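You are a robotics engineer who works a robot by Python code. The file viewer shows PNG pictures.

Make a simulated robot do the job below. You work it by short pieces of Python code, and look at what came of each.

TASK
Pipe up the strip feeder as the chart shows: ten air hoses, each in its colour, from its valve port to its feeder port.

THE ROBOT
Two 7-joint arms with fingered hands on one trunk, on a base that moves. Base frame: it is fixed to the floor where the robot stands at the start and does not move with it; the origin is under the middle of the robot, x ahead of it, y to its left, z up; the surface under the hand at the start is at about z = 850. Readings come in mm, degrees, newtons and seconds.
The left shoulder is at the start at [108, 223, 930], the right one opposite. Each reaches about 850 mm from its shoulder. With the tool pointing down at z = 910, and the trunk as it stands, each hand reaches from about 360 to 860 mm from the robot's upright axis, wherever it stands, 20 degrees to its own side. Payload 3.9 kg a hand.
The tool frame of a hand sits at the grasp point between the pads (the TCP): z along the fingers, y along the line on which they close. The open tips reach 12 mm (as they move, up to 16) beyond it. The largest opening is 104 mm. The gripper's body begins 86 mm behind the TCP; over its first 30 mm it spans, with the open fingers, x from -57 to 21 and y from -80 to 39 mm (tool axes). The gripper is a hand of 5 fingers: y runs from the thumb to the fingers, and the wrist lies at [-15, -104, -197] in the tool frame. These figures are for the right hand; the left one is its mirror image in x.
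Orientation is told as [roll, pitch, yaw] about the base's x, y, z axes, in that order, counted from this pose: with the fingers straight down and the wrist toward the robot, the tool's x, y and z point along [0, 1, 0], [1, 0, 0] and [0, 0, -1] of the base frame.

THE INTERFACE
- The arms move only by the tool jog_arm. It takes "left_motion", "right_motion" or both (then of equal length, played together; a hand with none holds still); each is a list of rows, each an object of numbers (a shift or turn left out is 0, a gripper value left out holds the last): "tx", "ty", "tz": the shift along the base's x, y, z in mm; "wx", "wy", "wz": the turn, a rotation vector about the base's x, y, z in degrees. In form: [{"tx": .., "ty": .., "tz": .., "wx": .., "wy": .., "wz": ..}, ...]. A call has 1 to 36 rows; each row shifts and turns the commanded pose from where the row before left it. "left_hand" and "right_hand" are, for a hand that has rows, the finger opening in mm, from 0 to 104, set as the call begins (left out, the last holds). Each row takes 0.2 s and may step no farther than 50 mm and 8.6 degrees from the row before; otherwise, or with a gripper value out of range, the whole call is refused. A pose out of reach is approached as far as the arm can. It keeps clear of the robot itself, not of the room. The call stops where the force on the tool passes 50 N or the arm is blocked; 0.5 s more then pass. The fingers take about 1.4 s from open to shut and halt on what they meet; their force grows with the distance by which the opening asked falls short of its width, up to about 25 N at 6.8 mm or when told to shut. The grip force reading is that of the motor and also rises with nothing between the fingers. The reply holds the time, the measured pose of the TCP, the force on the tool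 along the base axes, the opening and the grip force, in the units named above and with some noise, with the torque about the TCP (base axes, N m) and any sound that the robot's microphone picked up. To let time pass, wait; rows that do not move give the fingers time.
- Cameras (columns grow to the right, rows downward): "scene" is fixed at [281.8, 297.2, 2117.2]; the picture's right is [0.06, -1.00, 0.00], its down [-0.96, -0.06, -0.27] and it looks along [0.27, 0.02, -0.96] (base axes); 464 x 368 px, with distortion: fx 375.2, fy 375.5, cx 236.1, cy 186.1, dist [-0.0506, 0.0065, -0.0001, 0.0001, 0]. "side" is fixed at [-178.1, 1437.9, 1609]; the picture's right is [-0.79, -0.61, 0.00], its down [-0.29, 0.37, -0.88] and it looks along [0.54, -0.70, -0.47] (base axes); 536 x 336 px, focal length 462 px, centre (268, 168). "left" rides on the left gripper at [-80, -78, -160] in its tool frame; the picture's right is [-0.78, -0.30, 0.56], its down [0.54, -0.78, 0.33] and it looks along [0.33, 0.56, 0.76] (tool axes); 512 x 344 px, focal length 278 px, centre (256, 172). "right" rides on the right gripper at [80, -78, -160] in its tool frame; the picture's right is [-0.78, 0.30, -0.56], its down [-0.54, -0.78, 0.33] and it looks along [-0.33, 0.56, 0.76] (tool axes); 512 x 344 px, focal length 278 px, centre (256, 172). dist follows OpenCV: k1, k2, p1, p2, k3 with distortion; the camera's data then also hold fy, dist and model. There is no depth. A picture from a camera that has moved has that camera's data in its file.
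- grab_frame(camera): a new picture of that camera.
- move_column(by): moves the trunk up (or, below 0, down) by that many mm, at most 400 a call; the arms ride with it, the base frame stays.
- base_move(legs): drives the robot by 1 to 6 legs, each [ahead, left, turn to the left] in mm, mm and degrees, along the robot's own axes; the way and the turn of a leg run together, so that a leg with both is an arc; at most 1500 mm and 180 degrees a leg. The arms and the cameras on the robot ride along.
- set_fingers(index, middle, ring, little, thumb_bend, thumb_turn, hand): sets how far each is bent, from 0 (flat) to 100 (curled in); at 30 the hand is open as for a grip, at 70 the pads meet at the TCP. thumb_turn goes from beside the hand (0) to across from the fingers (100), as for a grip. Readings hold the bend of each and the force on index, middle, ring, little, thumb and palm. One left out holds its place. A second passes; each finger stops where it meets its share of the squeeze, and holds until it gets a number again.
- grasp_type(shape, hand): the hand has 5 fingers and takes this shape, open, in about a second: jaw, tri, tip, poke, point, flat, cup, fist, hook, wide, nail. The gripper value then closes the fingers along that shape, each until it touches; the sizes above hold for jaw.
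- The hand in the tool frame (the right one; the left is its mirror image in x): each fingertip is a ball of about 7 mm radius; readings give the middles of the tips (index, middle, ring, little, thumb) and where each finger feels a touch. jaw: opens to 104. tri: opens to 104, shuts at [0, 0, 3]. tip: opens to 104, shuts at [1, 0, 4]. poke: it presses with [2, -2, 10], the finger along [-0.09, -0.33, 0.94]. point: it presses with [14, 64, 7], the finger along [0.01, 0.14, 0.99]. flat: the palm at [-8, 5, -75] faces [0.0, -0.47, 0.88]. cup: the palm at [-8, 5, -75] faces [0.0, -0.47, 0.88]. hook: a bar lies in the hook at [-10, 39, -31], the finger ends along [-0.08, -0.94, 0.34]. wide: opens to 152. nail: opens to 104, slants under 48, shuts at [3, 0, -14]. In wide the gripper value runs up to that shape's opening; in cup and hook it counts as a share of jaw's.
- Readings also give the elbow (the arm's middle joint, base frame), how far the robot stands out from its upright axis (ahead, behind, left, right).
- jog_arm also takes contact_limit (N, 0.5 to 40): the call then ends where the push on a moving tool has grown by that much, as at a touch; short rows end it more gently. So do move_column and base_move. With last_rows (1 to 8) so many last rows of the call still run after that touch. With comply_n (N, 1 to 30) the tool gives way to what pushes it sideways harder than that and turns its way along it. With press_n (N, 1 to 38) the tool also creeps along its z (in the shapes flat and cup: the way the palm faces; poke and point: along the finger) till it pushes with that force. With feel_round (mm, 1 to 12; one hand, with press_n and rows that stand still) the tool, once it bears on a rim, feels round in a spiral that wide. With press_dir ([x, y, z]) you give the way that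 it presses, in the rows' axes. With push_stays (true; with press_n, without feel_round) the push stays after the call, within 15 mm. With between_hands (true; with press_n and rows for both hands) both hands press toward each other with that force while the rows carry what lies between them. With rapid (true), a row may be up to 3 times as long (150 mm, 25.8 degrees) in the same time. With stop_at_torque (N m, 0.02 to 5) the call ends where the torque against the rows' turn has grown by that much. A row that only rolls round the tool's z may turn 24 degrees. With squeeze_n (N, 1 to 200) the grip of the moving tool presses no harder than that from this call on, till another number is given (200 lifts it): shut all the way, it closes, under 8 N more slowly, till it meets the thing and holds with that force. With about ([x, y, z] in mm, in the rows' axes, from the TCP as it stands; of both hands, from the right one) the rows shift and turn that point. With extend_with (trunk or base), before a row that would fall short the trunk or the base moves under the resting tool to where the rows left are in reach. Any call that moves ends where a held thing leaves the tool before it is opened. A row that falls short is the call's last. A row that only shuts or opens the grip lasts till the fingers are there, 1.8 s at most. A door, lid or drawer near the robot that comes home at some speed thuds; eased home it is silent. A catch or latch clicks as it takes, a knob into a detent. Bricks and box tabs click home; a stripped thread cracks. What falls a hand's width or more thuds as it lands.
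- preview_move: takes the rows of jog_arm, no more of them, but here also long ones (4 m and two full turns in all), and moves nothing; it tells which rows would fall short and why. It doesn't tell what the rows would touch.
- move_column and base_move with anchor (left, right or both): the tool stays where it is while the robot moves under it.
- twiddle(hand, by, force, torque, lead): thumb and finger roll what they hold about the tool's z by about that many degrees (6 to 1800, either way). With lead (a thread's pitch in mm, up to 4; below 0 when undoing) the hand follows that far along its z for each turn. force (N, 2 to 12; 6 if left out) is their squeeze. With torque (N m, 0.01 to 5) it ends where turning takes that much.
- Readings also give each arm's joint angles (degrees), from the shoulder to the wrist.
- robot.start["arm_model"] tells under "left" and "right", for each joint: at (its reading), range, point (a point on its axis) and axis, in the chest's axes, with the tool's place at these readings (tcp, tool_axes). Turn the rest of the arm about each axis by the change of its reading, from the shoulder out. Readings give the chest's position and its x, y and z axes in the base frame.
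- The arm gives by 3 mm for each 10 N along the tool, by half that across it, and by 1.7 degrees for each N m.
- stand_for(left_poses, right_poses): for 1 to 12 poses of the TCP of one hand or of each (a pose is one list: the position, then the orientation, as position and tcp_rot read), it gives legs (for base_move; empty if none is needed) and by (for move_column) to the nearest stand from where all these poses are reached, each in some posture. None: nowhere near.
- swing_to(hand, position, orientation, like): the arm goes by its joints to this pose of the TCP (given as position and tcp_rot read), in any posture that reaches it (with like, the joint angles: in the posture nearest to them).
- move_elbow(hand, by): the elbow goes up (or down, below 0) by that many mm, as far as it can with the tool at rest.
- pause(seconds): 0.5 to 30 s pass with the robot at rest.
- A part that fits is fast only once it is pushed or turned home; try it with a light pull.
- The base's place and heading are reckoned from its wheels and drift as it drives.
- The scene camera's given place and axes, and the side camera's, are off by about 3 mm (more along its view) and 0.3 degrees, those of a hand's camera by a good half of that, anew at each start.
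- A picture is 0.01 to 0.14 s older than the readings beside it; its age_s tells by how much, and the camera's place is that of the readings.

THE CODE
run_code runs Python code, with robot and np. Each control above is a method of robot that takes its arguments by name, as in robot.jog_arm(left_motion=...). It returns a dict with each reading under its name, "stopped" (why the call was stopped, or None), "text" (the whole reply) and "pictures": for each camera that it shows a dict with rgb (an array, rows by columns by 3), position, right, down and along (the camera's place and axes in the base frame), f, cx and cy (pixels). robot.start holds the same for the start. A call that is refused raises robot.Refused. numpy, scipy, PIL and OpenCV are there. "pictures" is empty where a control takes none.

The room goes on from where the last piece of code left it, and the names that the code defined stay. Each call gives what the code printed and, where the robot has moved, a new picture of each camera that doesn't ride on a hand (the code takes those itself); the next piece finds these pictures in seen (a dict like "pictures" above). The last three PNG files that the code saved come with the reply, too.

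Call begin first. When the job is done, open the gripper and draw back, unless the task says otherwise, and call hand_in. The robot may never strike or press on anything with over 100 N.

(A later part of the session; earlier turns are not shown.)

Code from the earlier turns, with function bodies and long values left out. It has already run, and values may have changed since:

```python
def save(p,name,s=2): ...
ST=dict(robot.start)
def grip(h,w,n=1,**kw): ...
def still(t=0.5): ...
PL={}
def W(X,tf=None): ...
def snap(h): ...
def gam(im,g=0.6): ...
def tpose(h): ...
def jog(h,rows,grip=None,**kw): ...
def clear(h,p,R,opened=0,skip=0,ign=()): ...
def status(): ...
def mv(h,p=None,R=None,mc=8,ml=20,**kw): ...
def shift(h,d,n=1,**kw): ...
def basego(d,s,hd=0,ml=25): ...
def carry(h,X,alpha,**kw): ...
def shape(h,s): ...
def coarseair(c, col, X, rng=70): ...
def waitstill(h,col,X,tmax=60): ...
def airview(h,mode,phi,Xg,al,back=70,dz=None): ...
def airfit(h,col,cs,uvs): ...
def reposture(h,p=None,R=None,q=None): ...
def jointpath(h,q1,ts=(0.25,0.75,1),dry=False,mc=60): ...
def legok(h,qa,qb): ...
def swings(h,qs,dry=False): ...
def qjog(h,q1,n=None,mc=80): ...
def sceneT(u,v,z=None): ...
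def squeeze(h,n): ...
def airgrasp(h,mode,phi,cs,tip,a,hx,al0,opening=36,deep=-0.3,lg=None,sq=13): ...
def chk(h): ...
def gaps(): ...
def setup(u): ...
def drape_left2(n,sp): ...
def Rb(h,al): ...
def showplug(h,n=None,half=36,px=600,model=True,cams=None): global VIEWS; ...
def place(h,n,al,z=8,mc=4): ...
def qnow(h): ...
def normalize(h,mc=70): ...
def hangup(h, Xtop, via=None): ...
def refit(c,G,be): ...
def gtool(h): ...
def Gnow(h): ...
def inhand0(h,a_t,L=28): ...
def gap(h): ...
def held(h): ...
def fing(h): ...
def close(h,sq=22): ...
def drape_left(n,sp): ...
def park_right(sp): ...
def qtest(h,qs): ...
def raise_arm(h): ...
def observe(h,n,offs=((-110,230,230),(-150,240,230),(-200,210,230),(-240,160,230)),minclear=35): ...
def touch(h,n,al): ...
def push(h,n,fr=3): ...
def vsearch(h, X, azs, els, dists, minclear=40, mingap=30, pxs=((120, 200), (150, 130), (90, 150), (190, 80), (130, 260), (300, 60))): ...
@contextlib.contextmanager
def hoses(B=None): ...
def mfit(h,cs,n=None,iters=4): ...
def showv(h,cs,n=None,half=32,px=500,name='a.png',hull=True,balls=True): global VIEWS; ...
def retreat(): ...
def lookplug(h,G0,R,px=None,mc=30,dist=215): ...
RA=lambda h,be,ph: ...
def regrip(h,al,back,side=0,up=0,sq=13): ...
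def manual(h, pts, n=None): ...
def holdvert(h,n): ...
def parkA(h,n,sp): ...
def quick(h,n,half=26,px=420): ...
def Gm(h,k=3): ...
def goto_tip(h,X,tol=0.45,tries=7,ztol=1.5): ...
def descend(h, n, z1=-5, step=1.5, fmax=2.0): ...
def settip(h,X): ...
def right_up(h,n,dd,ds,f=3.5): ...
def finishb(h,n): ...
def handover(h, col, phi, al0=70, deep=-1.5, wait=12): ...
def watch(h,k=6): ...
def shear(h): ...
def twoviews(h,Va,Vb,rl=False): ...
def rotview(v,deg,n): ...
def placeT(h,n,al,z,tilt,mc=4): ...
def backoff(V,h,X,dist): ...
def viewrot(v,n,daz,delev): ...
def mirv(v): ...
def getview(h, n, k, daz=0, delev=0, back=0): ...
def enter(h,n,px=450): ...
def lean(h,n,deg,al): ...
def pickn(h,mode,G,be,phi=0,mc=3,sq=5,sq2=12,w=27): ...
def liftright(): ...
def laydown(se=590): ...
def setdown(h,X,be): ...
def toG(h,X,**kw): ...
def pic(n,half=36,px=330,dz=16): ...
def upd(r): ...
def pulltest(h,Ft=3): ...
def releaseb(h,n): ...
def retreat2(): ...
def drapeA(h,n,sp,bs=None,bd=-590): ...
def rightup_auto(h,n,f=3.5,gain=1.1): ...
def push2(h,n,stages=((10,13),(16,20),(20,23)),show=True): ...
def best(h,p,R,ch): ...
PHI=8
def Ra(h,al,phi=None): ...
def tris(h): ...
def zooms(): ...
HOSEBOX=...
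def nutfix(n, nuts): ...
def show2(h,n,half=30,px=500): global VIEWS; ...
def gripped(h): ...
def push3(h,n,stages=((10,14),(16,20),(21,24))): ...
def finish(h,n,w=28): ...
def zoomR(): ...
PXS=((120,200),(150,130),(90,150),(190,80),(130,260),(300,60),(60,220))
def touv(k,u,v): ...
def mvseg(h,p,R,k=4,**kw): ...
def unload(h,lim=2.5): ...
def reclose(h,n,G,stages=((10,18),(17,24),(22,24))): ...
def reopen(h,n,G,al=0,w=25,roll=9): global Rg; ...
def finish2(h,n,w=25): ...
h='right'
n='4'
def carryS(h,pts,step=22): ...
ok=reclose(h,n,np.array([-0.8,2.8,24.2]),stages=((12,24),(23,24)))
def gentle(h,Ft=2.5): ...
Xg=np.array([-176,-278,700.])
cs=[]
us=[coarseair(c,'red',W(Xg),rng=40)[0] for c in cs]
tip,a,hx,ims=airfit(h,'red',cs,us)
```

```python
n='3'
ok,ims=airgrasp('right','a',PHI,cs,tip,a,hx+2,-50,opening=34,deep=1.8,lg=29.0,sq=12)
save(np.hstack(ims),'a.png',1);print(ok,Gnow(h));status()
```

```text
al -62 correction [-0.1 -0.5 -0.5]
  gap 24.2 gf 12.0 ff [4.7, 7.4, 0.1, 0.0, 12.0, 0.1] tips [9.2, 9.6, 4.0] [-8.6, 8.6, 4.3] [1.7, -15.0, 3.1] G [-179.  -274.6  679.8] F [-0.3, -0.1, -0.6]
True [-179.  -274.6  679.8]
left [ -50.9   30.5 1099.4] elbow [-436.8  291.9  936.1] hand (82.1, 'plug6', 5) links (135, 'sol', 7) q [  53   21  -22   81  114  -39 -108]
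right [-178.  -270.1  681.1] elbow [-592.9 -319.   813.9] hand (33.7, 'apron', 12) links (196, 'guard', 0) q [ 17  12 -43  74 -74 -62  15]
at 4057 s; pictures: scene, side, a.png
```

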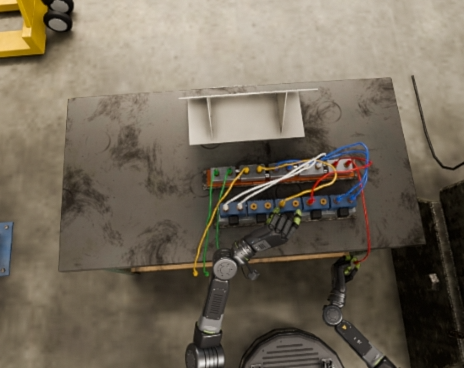

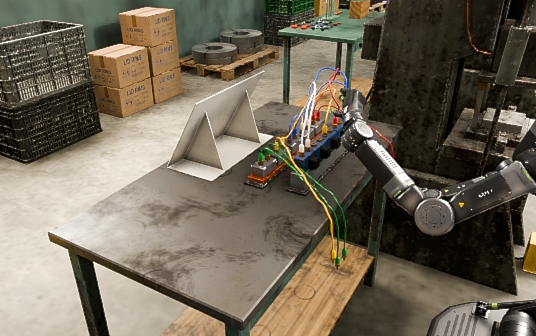

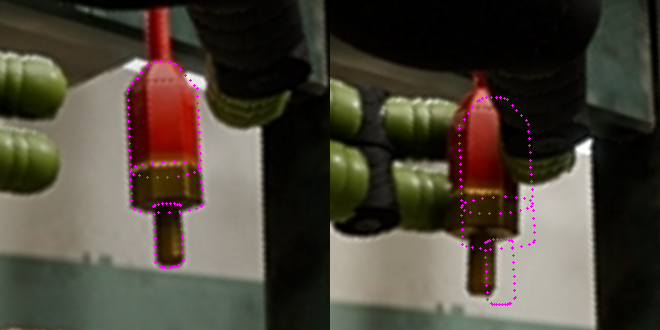

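```python
carryS(h,[((-210,-275,750),-55),((-225,-290,860),-50),((-205,-320,950),-48),((-140,-350,1030),-45),((-40,-375,1080),-40),((60,-400,1140),-35),((125,-410,1230),-32),((120,-320,1290),-25)])
zoomR()
```

```text
(-210, -275, 750) [ 0.2 -0.4  0.2] (164, 'guard', 0) [  9.  20. -41. 100. -64. -60.   1.]
(-225, -290, 860) [ 0.1  0.6 -0.3] (125, 'guard', 0) [  9.  29. -37. 122. -48. -64. -17.]
(-205, -320, 950) [0.6 0.3 0.3] (71, 'guard', 0) [ 18.  36. -30. 132. -27. -69. -28.]
elbow right [-615.6 -402.2  836.2] None
(-140, -350, 1030) [ 0.4 -0.5  0.5] (75, 'guard', 0) [ 30.  31. -17. 125.  -6. -67. -46.]
elbow right [-535.9 -371.   846.5] None
(-40, -375, 1080) [ 0.   0.9 -1.5] (119, 'guard', 0) [ 45.  22.  -9. 103.   8. -58. -68.]
(60, -400, 1140) [-0.5  0.2  0.6] (115, 'guard', 0) [ 66.  24. -14.  74.  24. -47. -80.]
(125, -410, 1230) [ 0.1 -1.  -0.1] (136, 'wheel', 6) [ 91.  18. -18.  38.  38. -40. -98.]
(120, -320, 1290) [ 0.1  0.2 -0.6] (188, 'wheel', 0) [ 98.  12. -19.  36.  38. -44. -97.]
at 4073 s; pictures: scene, side, z.png
```

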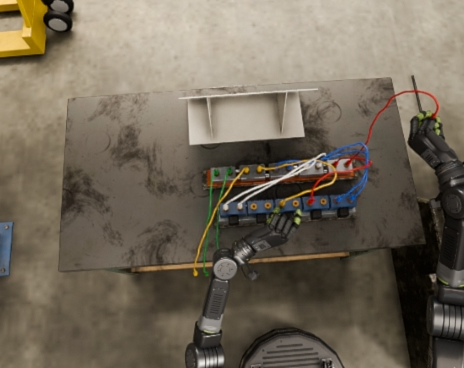

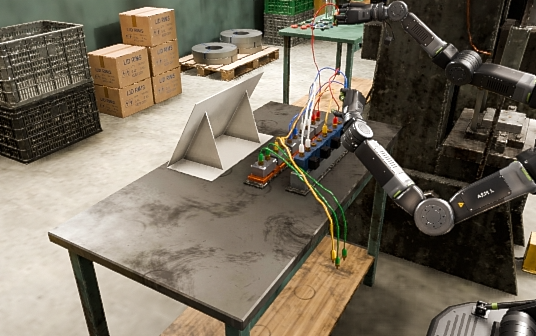

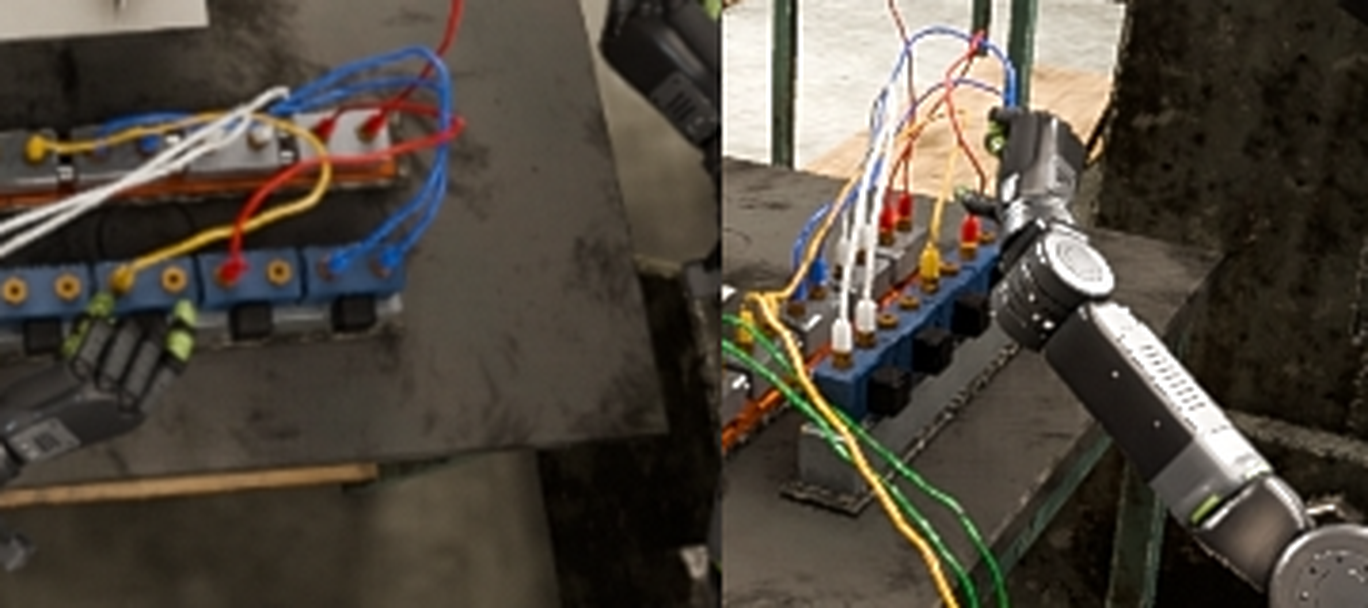

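```python
carryS(h,[((90,-220,1305),-18),((25,-150,1290),-12),((-40,-115,1220),-8),((-45,-110,1130),-5),((-38,-110,1055),-3)],step=20)
zoomR()
carry(h,PL[n]+[0,0,16],0,step=12,mc=2);chk(h)
show2(h,n)
```

```text
(90, -220, 1305) [-0.5 -0.7 -0.3] (214, 'guard', 0) [ 95.   8. -21.  49.  36. -52. -89.]
(25, -150, 1290) [-0.5  0.4 -0.6] (195, 'guard', 0) [ 88.  12. -28.  73.  37. -59. -76.]
(-40, -115, 1220) [-0.1 -0.4 -0.1] (175, 'guard', 0) [ 74.  14. -30.  96.  33. -64. -67.]
(-45, -110, 1130) [ 1.1  0.2 -0.6] (151, 'guard', 0) [ 62.  18. -32. 101.  32. -55. -68.]
(-38, -110, 1055) [-0.3  0.2 -0.1] (139, 'guard', 0) [ 53.  20. -33.  99.  33. -44. -73.]
  tip [ 0.5 -1.2 14.7] G [ 0.3 -1.4 46.6] F [-0.1, 1.3, -0.4] ([[7.9, 9.7, 4.0], [-9.4, 8.2, 3.3], [-1.0, -15.1, 2.5]], [3.5, 8.3, 11.9])
at 4083 s; pictures: scene, side, z.png, a.png
```

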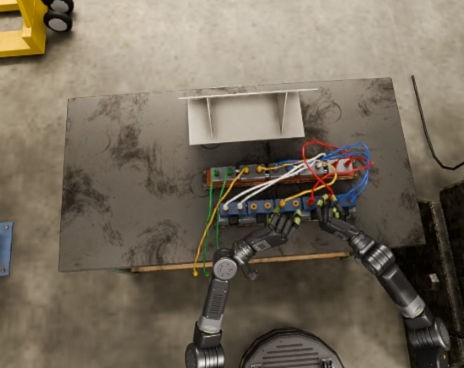

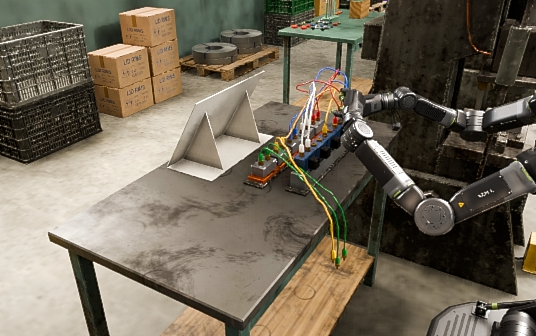

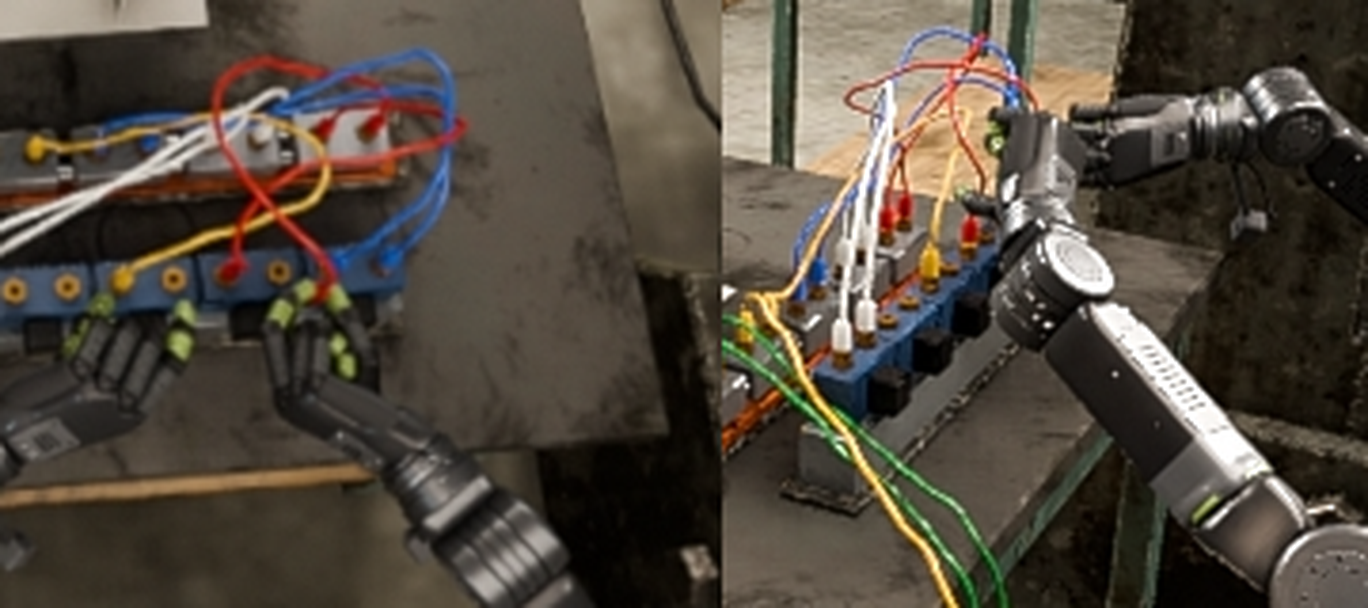

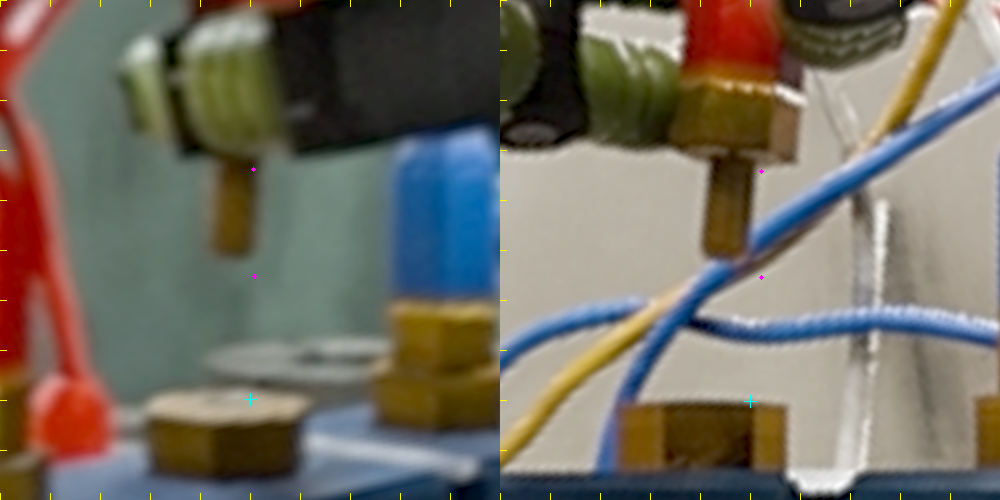

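```python
nutfix(n,[(226,403),(703,404)]);manual(h,[(0,233,254),(None,235,165),(0,725,258),(13,732,155),(None,738,90)],n)
place(h,n,0,z=5,mc=-3);show2(h,n)
```

```text
tip [ 1.  -2.5 17.6] tilt d -1.6 s 3.9 | phi 6.6 L 28.9 off [ 0.  -3.1  1.6] res [-0.1, 0.7, -0.1, 0.1, -0.3, 0.2, -0.7, -0.2]
  centred [ 0.1 -0.8  4.7] 2
  tip [ 0.1 -0.9  4.6] G [-1.4  2.1 33.5] F [-0.7, -0.2, 1.0] ([[7.9, 9.7, 4.0], [-9.4, 8.2, 3.3], [-1.0, -15.1, 2.5]], [3.9, 8.2, 12.2])
at 4087 s; pictures: scene, side, a.png
```

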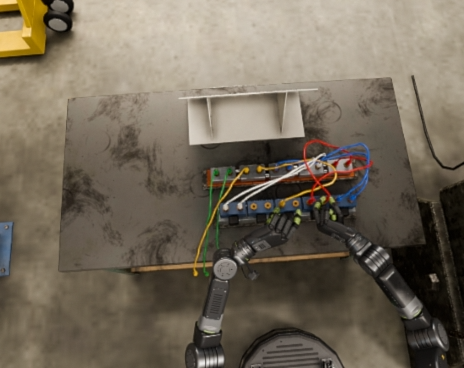

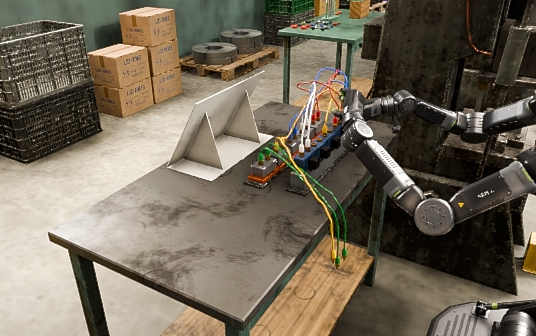

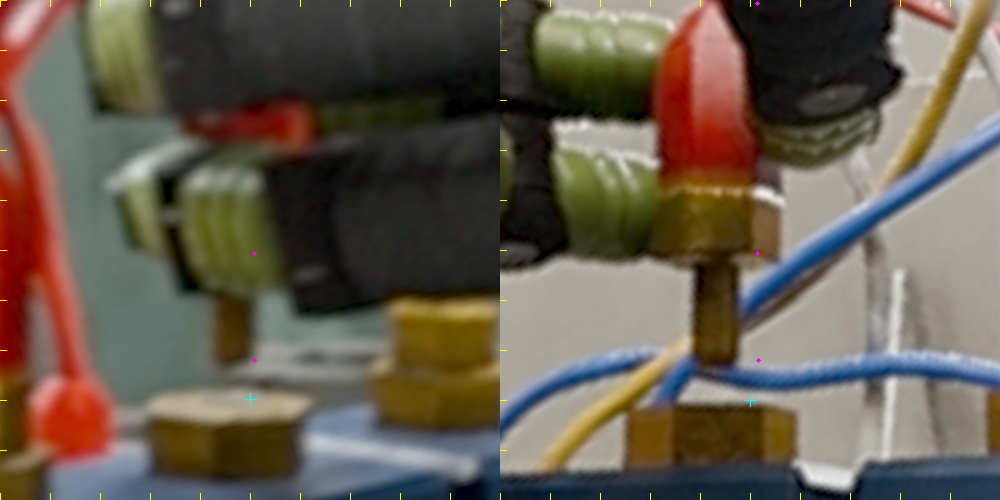

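```python
settip(h,PL[n]+[-0.4,-0.9,4.8])
shift(h,[0.4,0.9,-2],2,contact_limit=2.5)
r=shift(h,[0,0,-10],10,contact_limit=2.5);print(r['stopped']);show2(h,n)
```

```text
stopped in row 10 (right hand): the force on the tool changed by as much as was asked; the commanded pose now lies on the row's line, as far along as the tool got
  tip [-0.2  0.3 -2.7] G [-1.6  3.2 25.9] F [0.4, 0.4, 2.3] ([[7.9, 9.7, 4.0], [-8.1, 7.8, 2.6], [-1.3, -15.2, 2.3]], [3.0, 9.2, 12.0])
at 4091 s; pictures: scene, side, a.png
```

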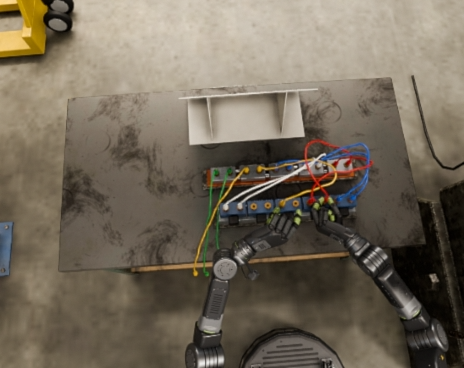

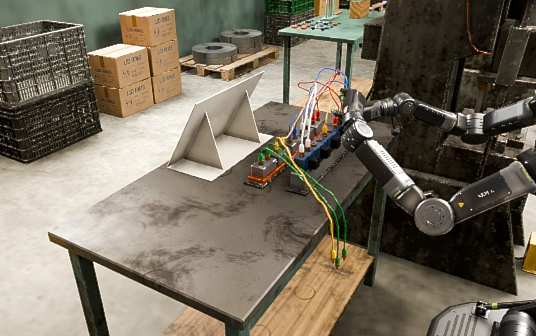

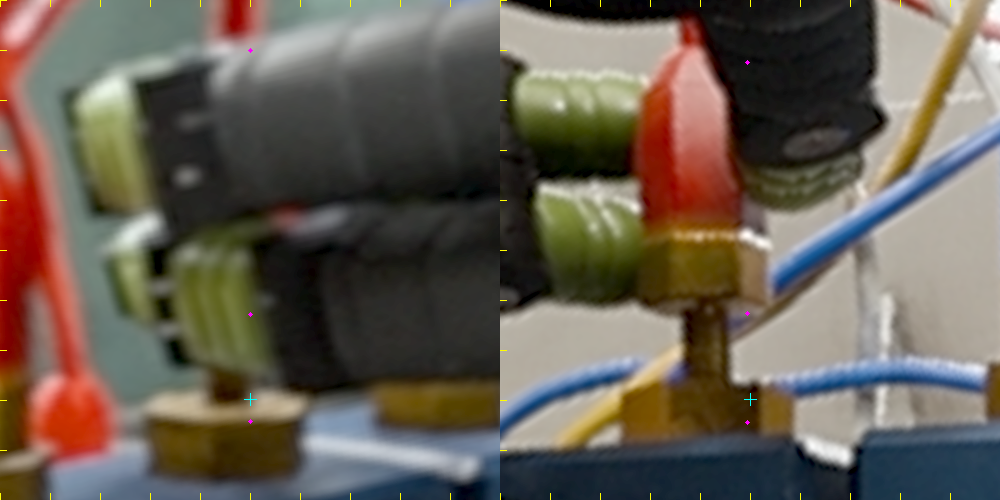

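```python
settip(h,PL[n]+[0,0,-3.8]);ok=push3(h,n,stages=((10,16),(13,18)));print(ok)
```

```text
press 10 [ 0.2  2.1 -7.2] [-0.9, 1.3, 7.9] ([[8.7, 8.6, 3.8], [-7.3, 8.0, 2.9], [-1.2, -14.9, 2.8]], [5.9, 9.9, 15.3])
  press 13 [ 0.5  1.9 -9.2] [1.3, 1.2, 13.1] ([[8.0, 8.5, 2.6], [-7.6, 7.8, 2.8], [-1.2, -14.9, 2.8]], [7.0, 11.3, 16.9])
   []
  tip [ 0.5  1.9 -8.7] G [-1.5  4.4 20.3] F [0.7, 1.2, 12.6] ([[8.0, 8.5, 2.6], [-7.0, 6.5, 2.2], [-0.3, -15.0, 3.2]], [6.3, 12.7, 17.4])
False
at 4095 s; pictures: scene, side, a.png
```

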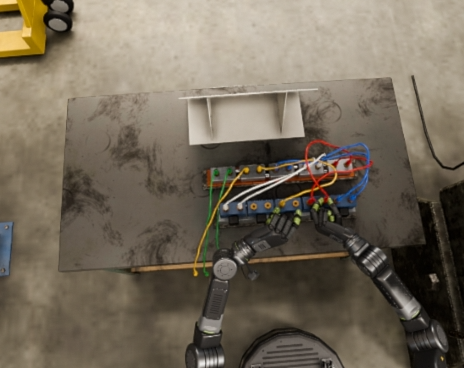

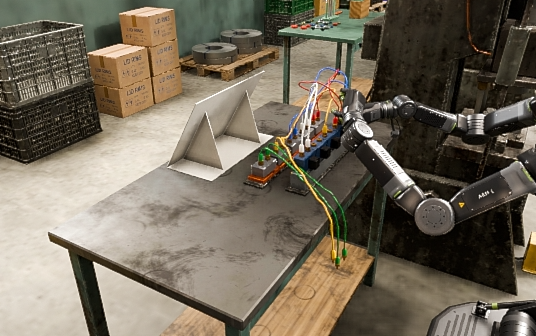

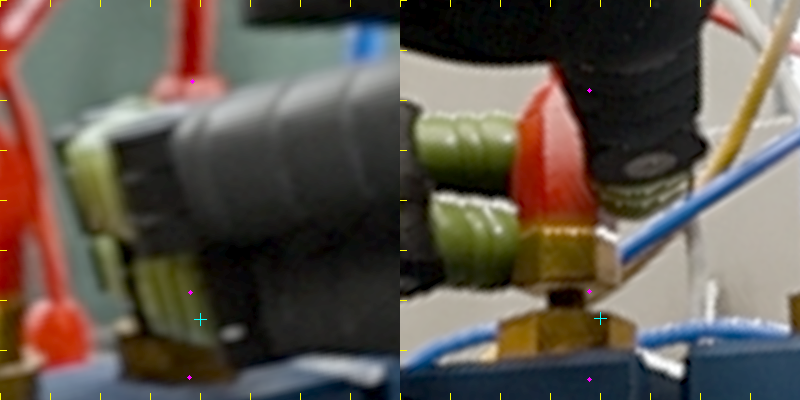

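```python
reopen(h,n,np.array([-1.3,2.5,24.3]),al=0,w=24)
```

```text
[1.9, -0.6, 2.0] [ 0.   3.1 19.8]
  tip [-1.   2.4 -3.9] G [-1.8  1.6 25.1] F [-0.5, 0.4, -0.4] ([[8.1, 19.1, 2.7], [-8.4, 18.7, 3.8], [0.9, -20.0, 3.1]], [0.0, 0.1, 0.1])
at 4107 s; pictures: scene, side, a.png
```

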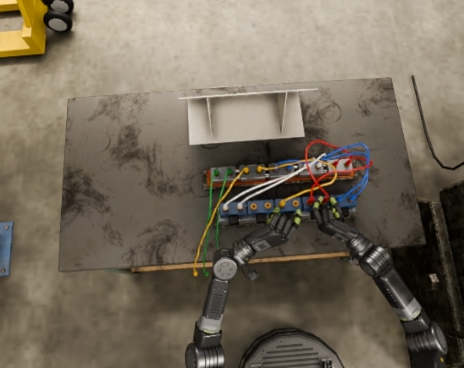

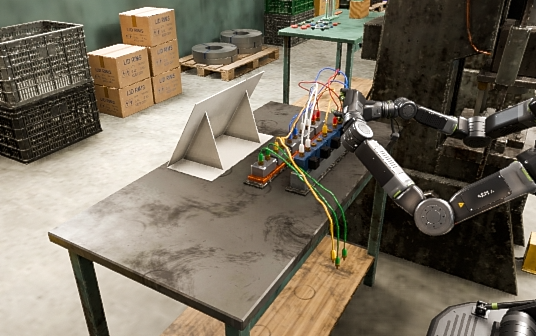

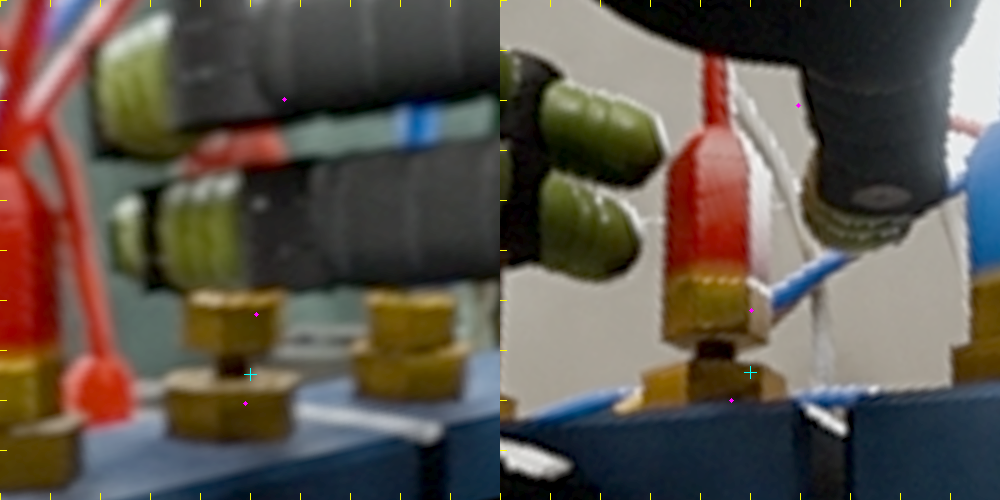

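```python
ok=reclose(h,n,np.array([-1.3,3.1,24.0]),stages=((12,24),(23,24)));print(ok)
if ok: gentle(h);finish2(h,n,w=24);zoomR()
```

```text
gap 21.4 gf 12.1 ff [6.6, 8.4, 0.0, 0.0, 13.2, 0.0] tips [9.2, 8.8, 4.5] [-8.8, 7.8, 5.5] [0.1, -12.9, 2.2] G [  -1.2 -107.4  995.7] F [-0.3, 0.8, 1.9]
  press 12 [ 0.1  1.3 -7.4] [-0.6, 1.8, 11.6] ([[10.4, 8.1, 4.0], [-6.0, 8.4, 4.8], [-0.2, -13.3, 3.2]], [11.3, 20.0, 24.5])
  press 23 [ -0.2   1.5 -14. ] [2.4, 3.1, 21.4] ([[10.4, 8.1, 4.0], [-6.0, 8.4, 4.8], [-0.7, -12.7, 2.4]], [11.4, 22.2, 24.2])
   ['heard: snap']
  tip [ -0.3   1.5 -14. ] G [-2.3  4.1 19.6] F [2.1, 3.2, 21.3] ([[10.4, 8.1, 4.0], [-6.0, 8.4, 4.8], [-0.7, -12.7, 2.4]], [11.6, 22.3, 24.1])
True
  pull F -3.5 dz -0.4
  back [-0.9, 3.3, 10.2]
  open F [-0.5, 1.0, -0.2] [0.0, 0.0, 0.0]
   None [-0.6, -0.5, -1.4]
   None [0.1, -0.1, -0.6]
at 4137 s; pictures: scene, side, a.png, z.png
```

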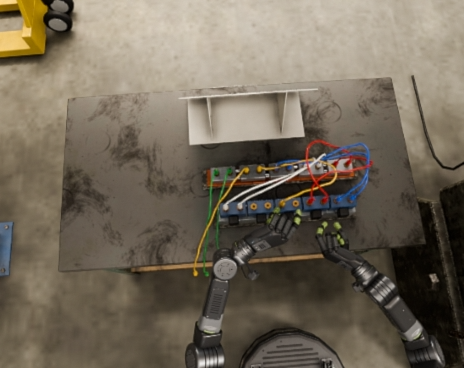

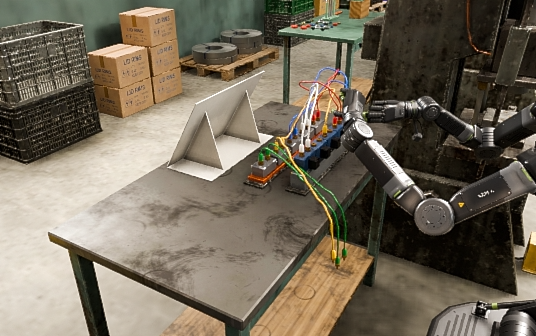

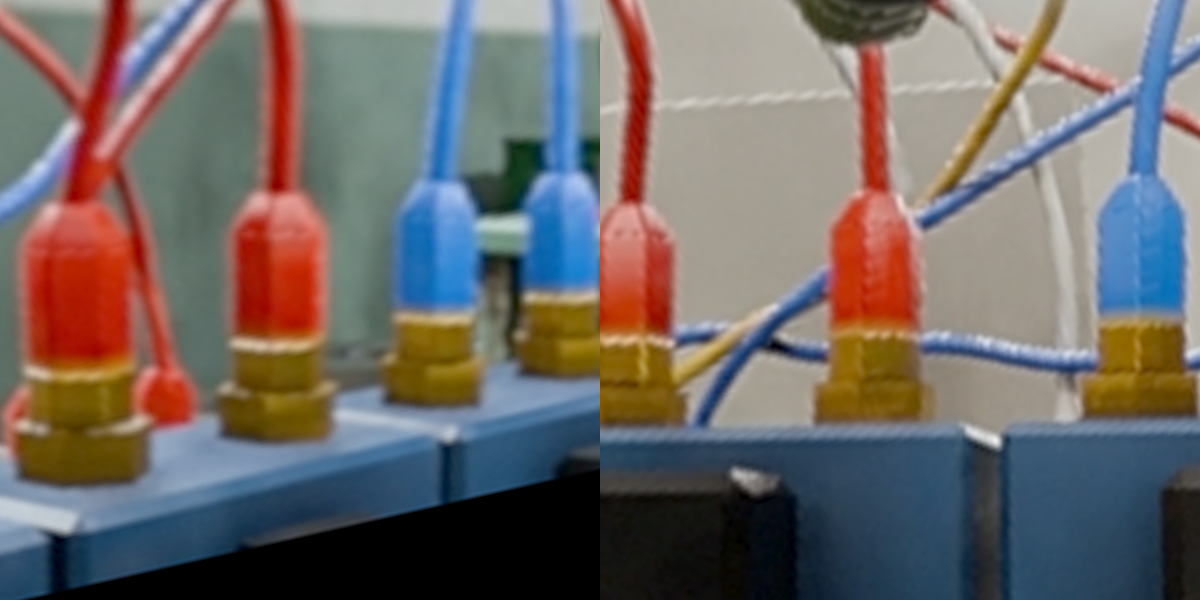

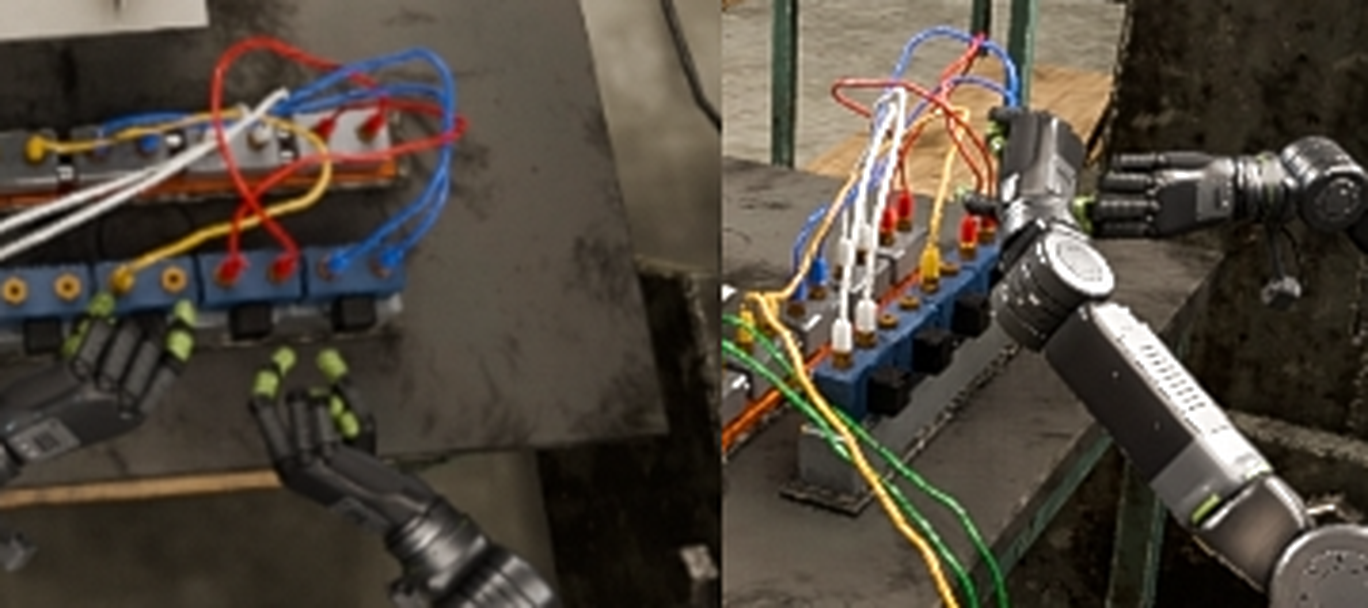

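```python
mv('left',[-200,110,1110],step=30)
mvseg('right',[-230,-160,1080],Ra('right',-20,30),k=2,step=30)
shape('left','tri');grip('left',34)
mv('left',[-275,120,1050],Ra('left',0,45),step=30)
basego(-730,340)
h='left';n='5'
mv('left',[-285,345,850],Ra('left',5,20),step=30)
status()
Xg=np.array([-175,335,725.]);cs=[]
for al in (-8,36):
    airview(h,'a',PHI,Xg,al,back=75);still(2);cs.append(snap(h));print(qnow(h).round())
us=[coarseair(c,'yellow',W(Xg),rng=45)[0] for c in cs]
tip,a,hx,ims=airfit(h,'yellow',cs,us)
save(np.hstack(ims),'a.png',1);save(np.hstack([gam(c['rgb'],0.75) for c in cs]),'b.png',1.3)
```

```text
seg (145, 'guard', 0) [ 40  18 -24 126  23 -68 -56]
  seg (165, 'guard', 0) [  52   15  -23  136   24 -104  -44]
base [-729.1  344.8    1. ] up 169.0
left [-283.   347.5  850.5] elbow [-573.9  712.7  859.9] hand (125.0, 'table', 0) links (297, 'table', 7) q [ 28  29 -63 125 -15 -50 -27]
right [-246.2  231.1 1083.2] elbow [-443.6   47.9  924.5] hand (219.3, 'sol', 0) links (239, 'table', 0) q [  53   15  -23  136   24 -104  -44]
[ 16.  27. -53. 101. -38.  -7. -22.]
[ 29.  -1. -75.  79. -61. -70.   5.]
  air G [-179.8  329.3  735. ] axis [-0.13, 0.07, -0.99] tri [0.7, 0.7] hex 54 (2.8)
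at 4161 s; pictures: scene, side, a.png, b.png
```

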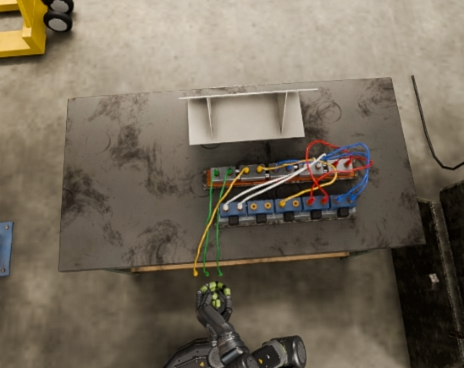

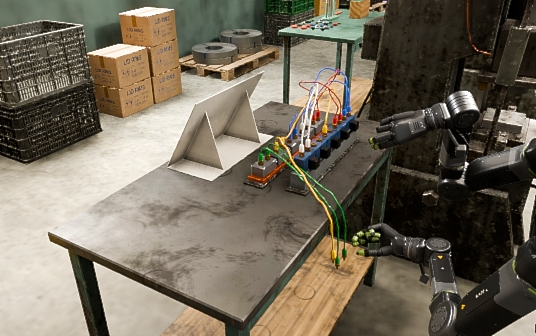

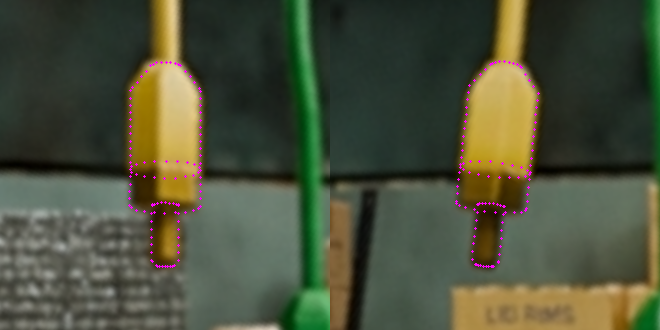

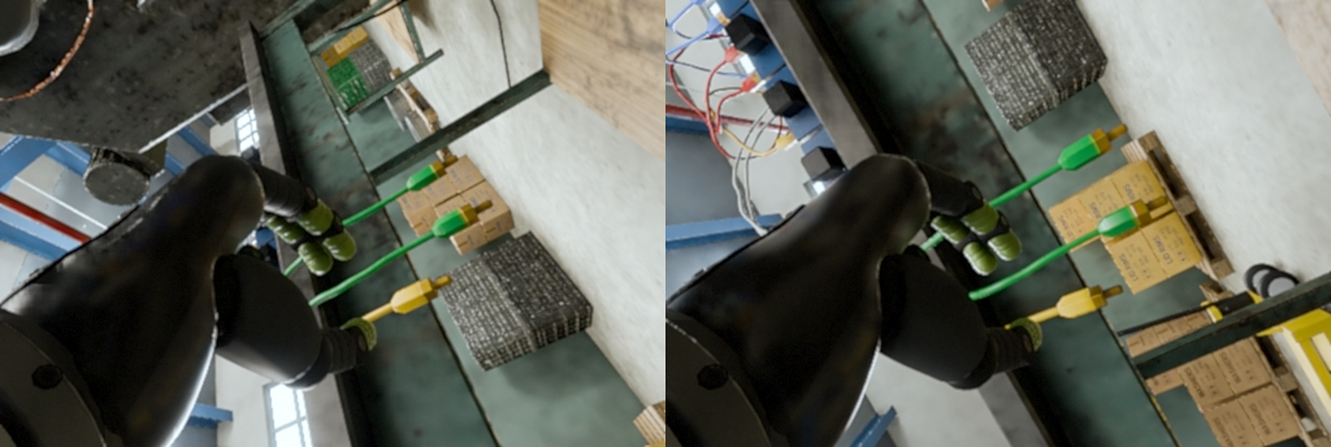

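```python
ok,ims=airgrasp('left','a',PHI,cs,tip,a,hx,15,opening=30,deep=1.8,lg=29.0,sq=12)
save(np.hstack(ims),'a.png',1);print(ok,Gnow(h))
if ok: carryS(h,[((-212,325,790),20),((-228,320,900),15),((-200,310,1020),10),((-130,300,1130),5)])
zooms()
```

```text
al 24 correction [ 0.1 -0.1 -0.6]
  gap 24.1 gf 12.0 ff [7.2, 5.9, 0.1, 0.1, 13.0, 0.1] tips [-9.3, 7.2, 4.8] [8.1, 8.7, 4.4] [0.5, -16.1, 3.2] G [-179.6  332.9  733.5] F [0.2, -1.0, 0.1]
True [-179.6  332.9  733.5]
(-212, 325, 790) [0.1 0.2 0.5] (251, 'table', 7) [ 34.  15. -74.  97. -49. -54.  -1.]
(-228, 320, 900) [-0.5 -0.1 -0.7] (269, 'table', 7) [ 41.  18. -72. 115. -32. -62. -17.]
Traceback (most recent call last):
  File "code394", line 6, in carryS
    carryG(h,X,al,step=step);chk(h);F=np.array(ST[h+'_force']);print(X,F,linkclear(h,ST[h+'_joint angles']),qnow(h).round())
    ~~~~~~^^^^^^^^^^^^^^^^^^
  File "code84", line 6, in carryG
    return carry(h,np.array(X,float)-[0,0,LG],al,**kw)
  File "code64", line 5, in carry
    p,R=inspose(*HOLD[h],X,alpha);return mv(h,p,R,**kw)
                                         ~~^^^^^^^^^^^^
  File "code50", line 24, in mv
    if cl[0]<min(mc,clear(h,p0,R0)[0]-0.5) or gap<min(15,handgap(h,p0,R0)-1) or lk[0]<min(ml,linkclear(h,ST[h+'_joint angles'])[0]-1): raise Stop('clearance %s %s %s'%(cl,gap,lk))
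                                                                                                                                       ^^^^^^^^^^^^^^^^^^^^^^^^^^^^^^^^^^^^^^^^^^^^
Stop: clearance (87.3, 'table', 0) 7 (242, 'table', 0)
at 4172 s; pictures: scene, side, a.png
```

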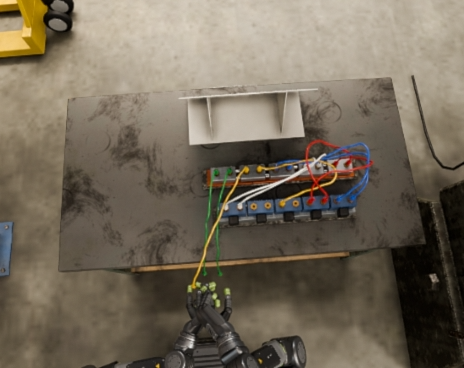

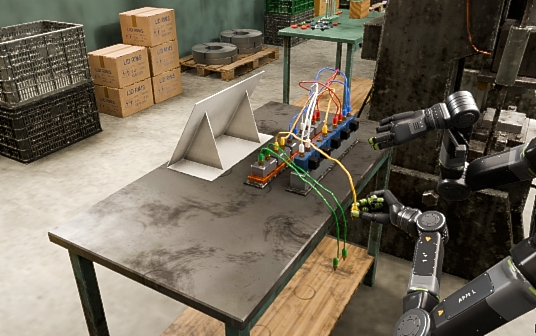

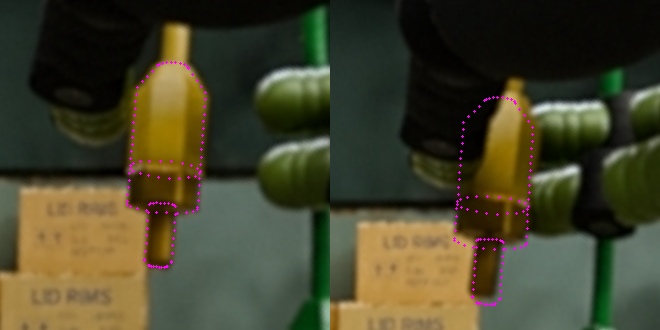

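```python
mv('right',[-260,90,1100],step=30)
carryS(h,[((-200,310,1020),10),((-120,300,1150),5),((-50,260,1230),0)])
basego(-722,160);chk(h);print(Gnow(h),ST[h+'_force']);status()
zooms()
```

```text
(-200, 310, 1020) [-0.3 -0.8 -0.8] (242, 'table', 0) [ 57.  17. -64. 120.  -8. -67. -28.]
(-120, 300, 1150) [ 0.6 -0.6 -0.6] (240, 'table', 0) [ 77.  14. -56. 104.  20. -59. -38.]
(-50, 260, 1230) [-0.4  0.4 -0.8] (280, 'table', 0) [ 91.   6. -55.  77.  36. -48. -52.]
base [-721.3  159.8    0.6] up 168.0
[ -42.6   73.4 1230.7] [-1.3, 0.0, -0.7]
left [ -46.4   69.4 1231.3] elbow [-364.5  400.9 1117.2] hand (219.9, 'plug6', 0) links (275, 'table', 0) q [ 91   6 -55  77  37 -48 -52]
right [-254.9  -97.6 1101.4] elbow [-497.2 -258.4  940. ] hand (231.3, 'sol', 0) links (246, 'guard', 0) q [ 46  36   2 137  53 -97 -50]
at 4184 s; pictures: scene, side, z.png
```

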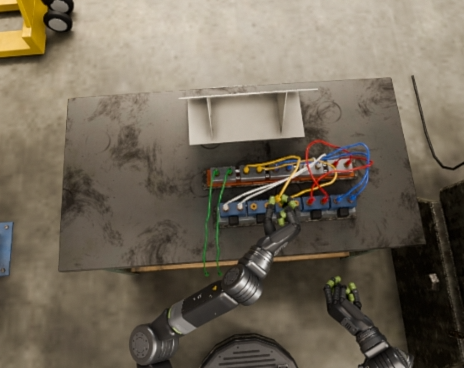

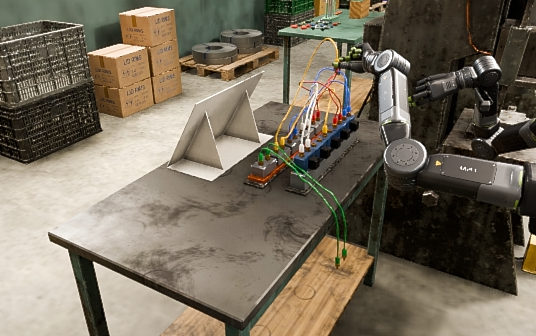

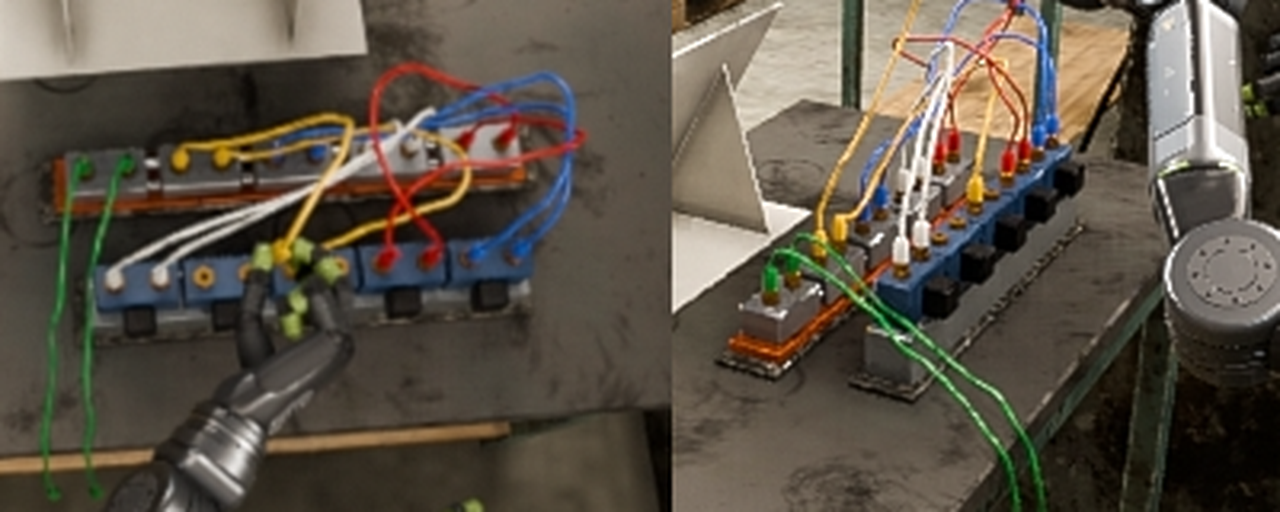

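```python
basego(-722,70);chk(h)
carryS(h,[((-50,-22,1200),0),((-50,-22,1120),0),((-45,-22,1045),0)],step=18)
carry(h,PL[n]+[0,0,14],0,step=10,mc=2);chk(h);zooms()
shape('right','tip');grip('right',60)
HOSEBOX.pop('h2',None);HOSEBOX['h3']=([-200,230,650],[-130,380,890])
with hoses(): Vv=vsearch('right',PL[n]+[0,0,10],(44,38,50,32),(7,10,4),(250,280,310,340),minclear=24,pxs=PXS)
with hoses(): mvseg('right',*Vv,k=3,step=25)
show2(h,n)
```

```text
base [-724.4   62.9    0.2] up 168.0
(-50, -22, 1200) [ 0.2  0.1 -0.1] (260, 'table', 0) [ 87.   7. -56.  81.  33. -47. -49.]
(-50, -22, 1120) [ 0.  -1.2 -0.2] (229, 'table', 0) [ 77.   8. -58.  85.  23. -43. -45.]
(-45, -22, 1045) [-0.8  0.3  0.4] (191, 'sol', 7) [ 68.   9. -59.  84.  16. -36. -44.]
view right 280 44 7 (60, 220) -90 tcp [ -68.7 -100.  1102.4] (44.0, 'loop', 5) 34 (157, 'loop', 7) [  53.   15.    6.   76.   97.  -71. -117.]
  seg (188, 'guard', 0) [ 41  29   6 123  62 -79 -68]
  seg (228, 'guard', 0) [ 43  22   6 105  78 -69 -90]
  seg (158, 'loop', 7) [  52   14    7   77   96  -72 -116]
  tip [ 0.8 -1.2 12.7] G [ 0.7 -1.6 42.4] F [-0.5, -0.1, 0.0] ([[-9.3, 7.2, 4.8], [8.1, 8.7, 4.4], [-0.2, -15.1, 2.9]], [7.3, 6.5, 13.7])
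at 4199 s; pictures: scene, side, z.png, a.png
```

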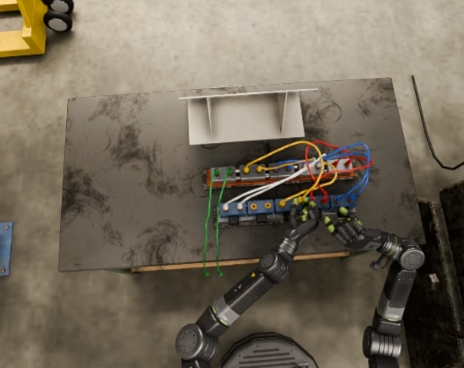

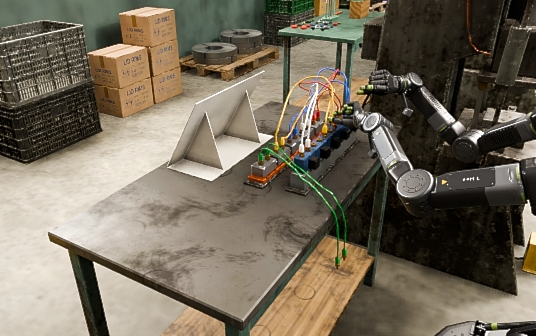

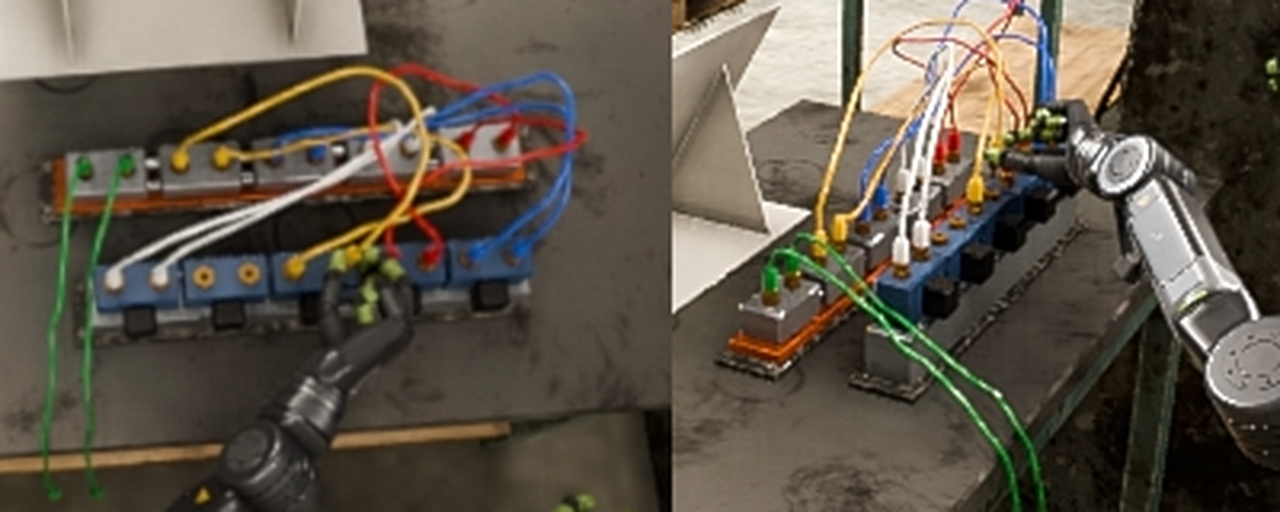

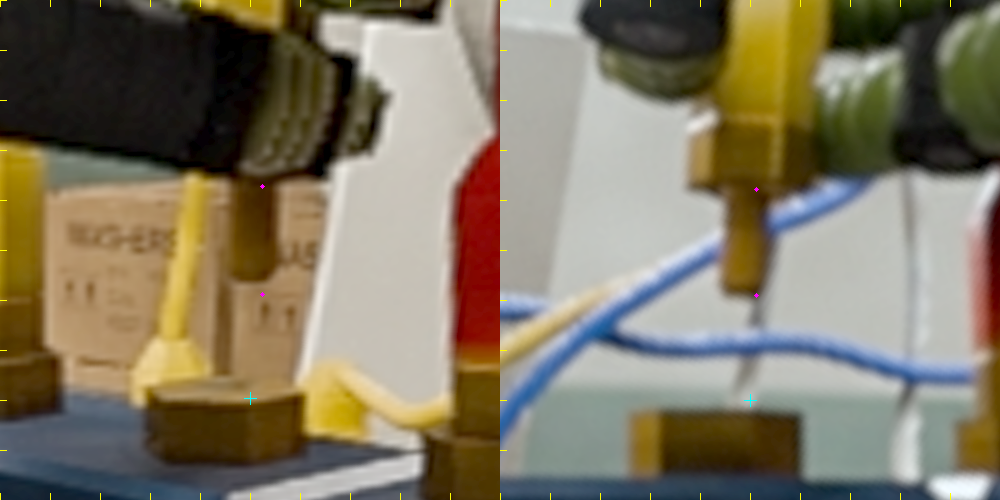

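```python
nutfix(n,[(225,391),(716,412)]);manual(h,[(0,253,281),(None,255,185),(0,742,296),(13,749,190),(None,754,130)],n)
place(h,n,0,z=5,mc=-3);show2(h,n)
```

```text
tip [ 0.8 -3.8 13.9] tilt d 2.0 s 3.3 | phi 10.1 L 28.3 off [-0.4  3.9 -0.9] res [-0.1, -0.8, -0.1, 0.2, 0.7, 0.1, 0.5, -0.2]
  centred [-0.3 -0.1  5.3] 0
  tip [0.1 0.3 5.2] G [ 1.4  4.5 33.8] F [-0.4, -0.1, -0.2] ([[-9.4, 6.8, 5.1], [9.0, 8.5, 3.6], [0.2, -15.7, 3.8]], [6.8, 6.3, 13.3])
at 4201 s; pictures: scene, side, a.png
```

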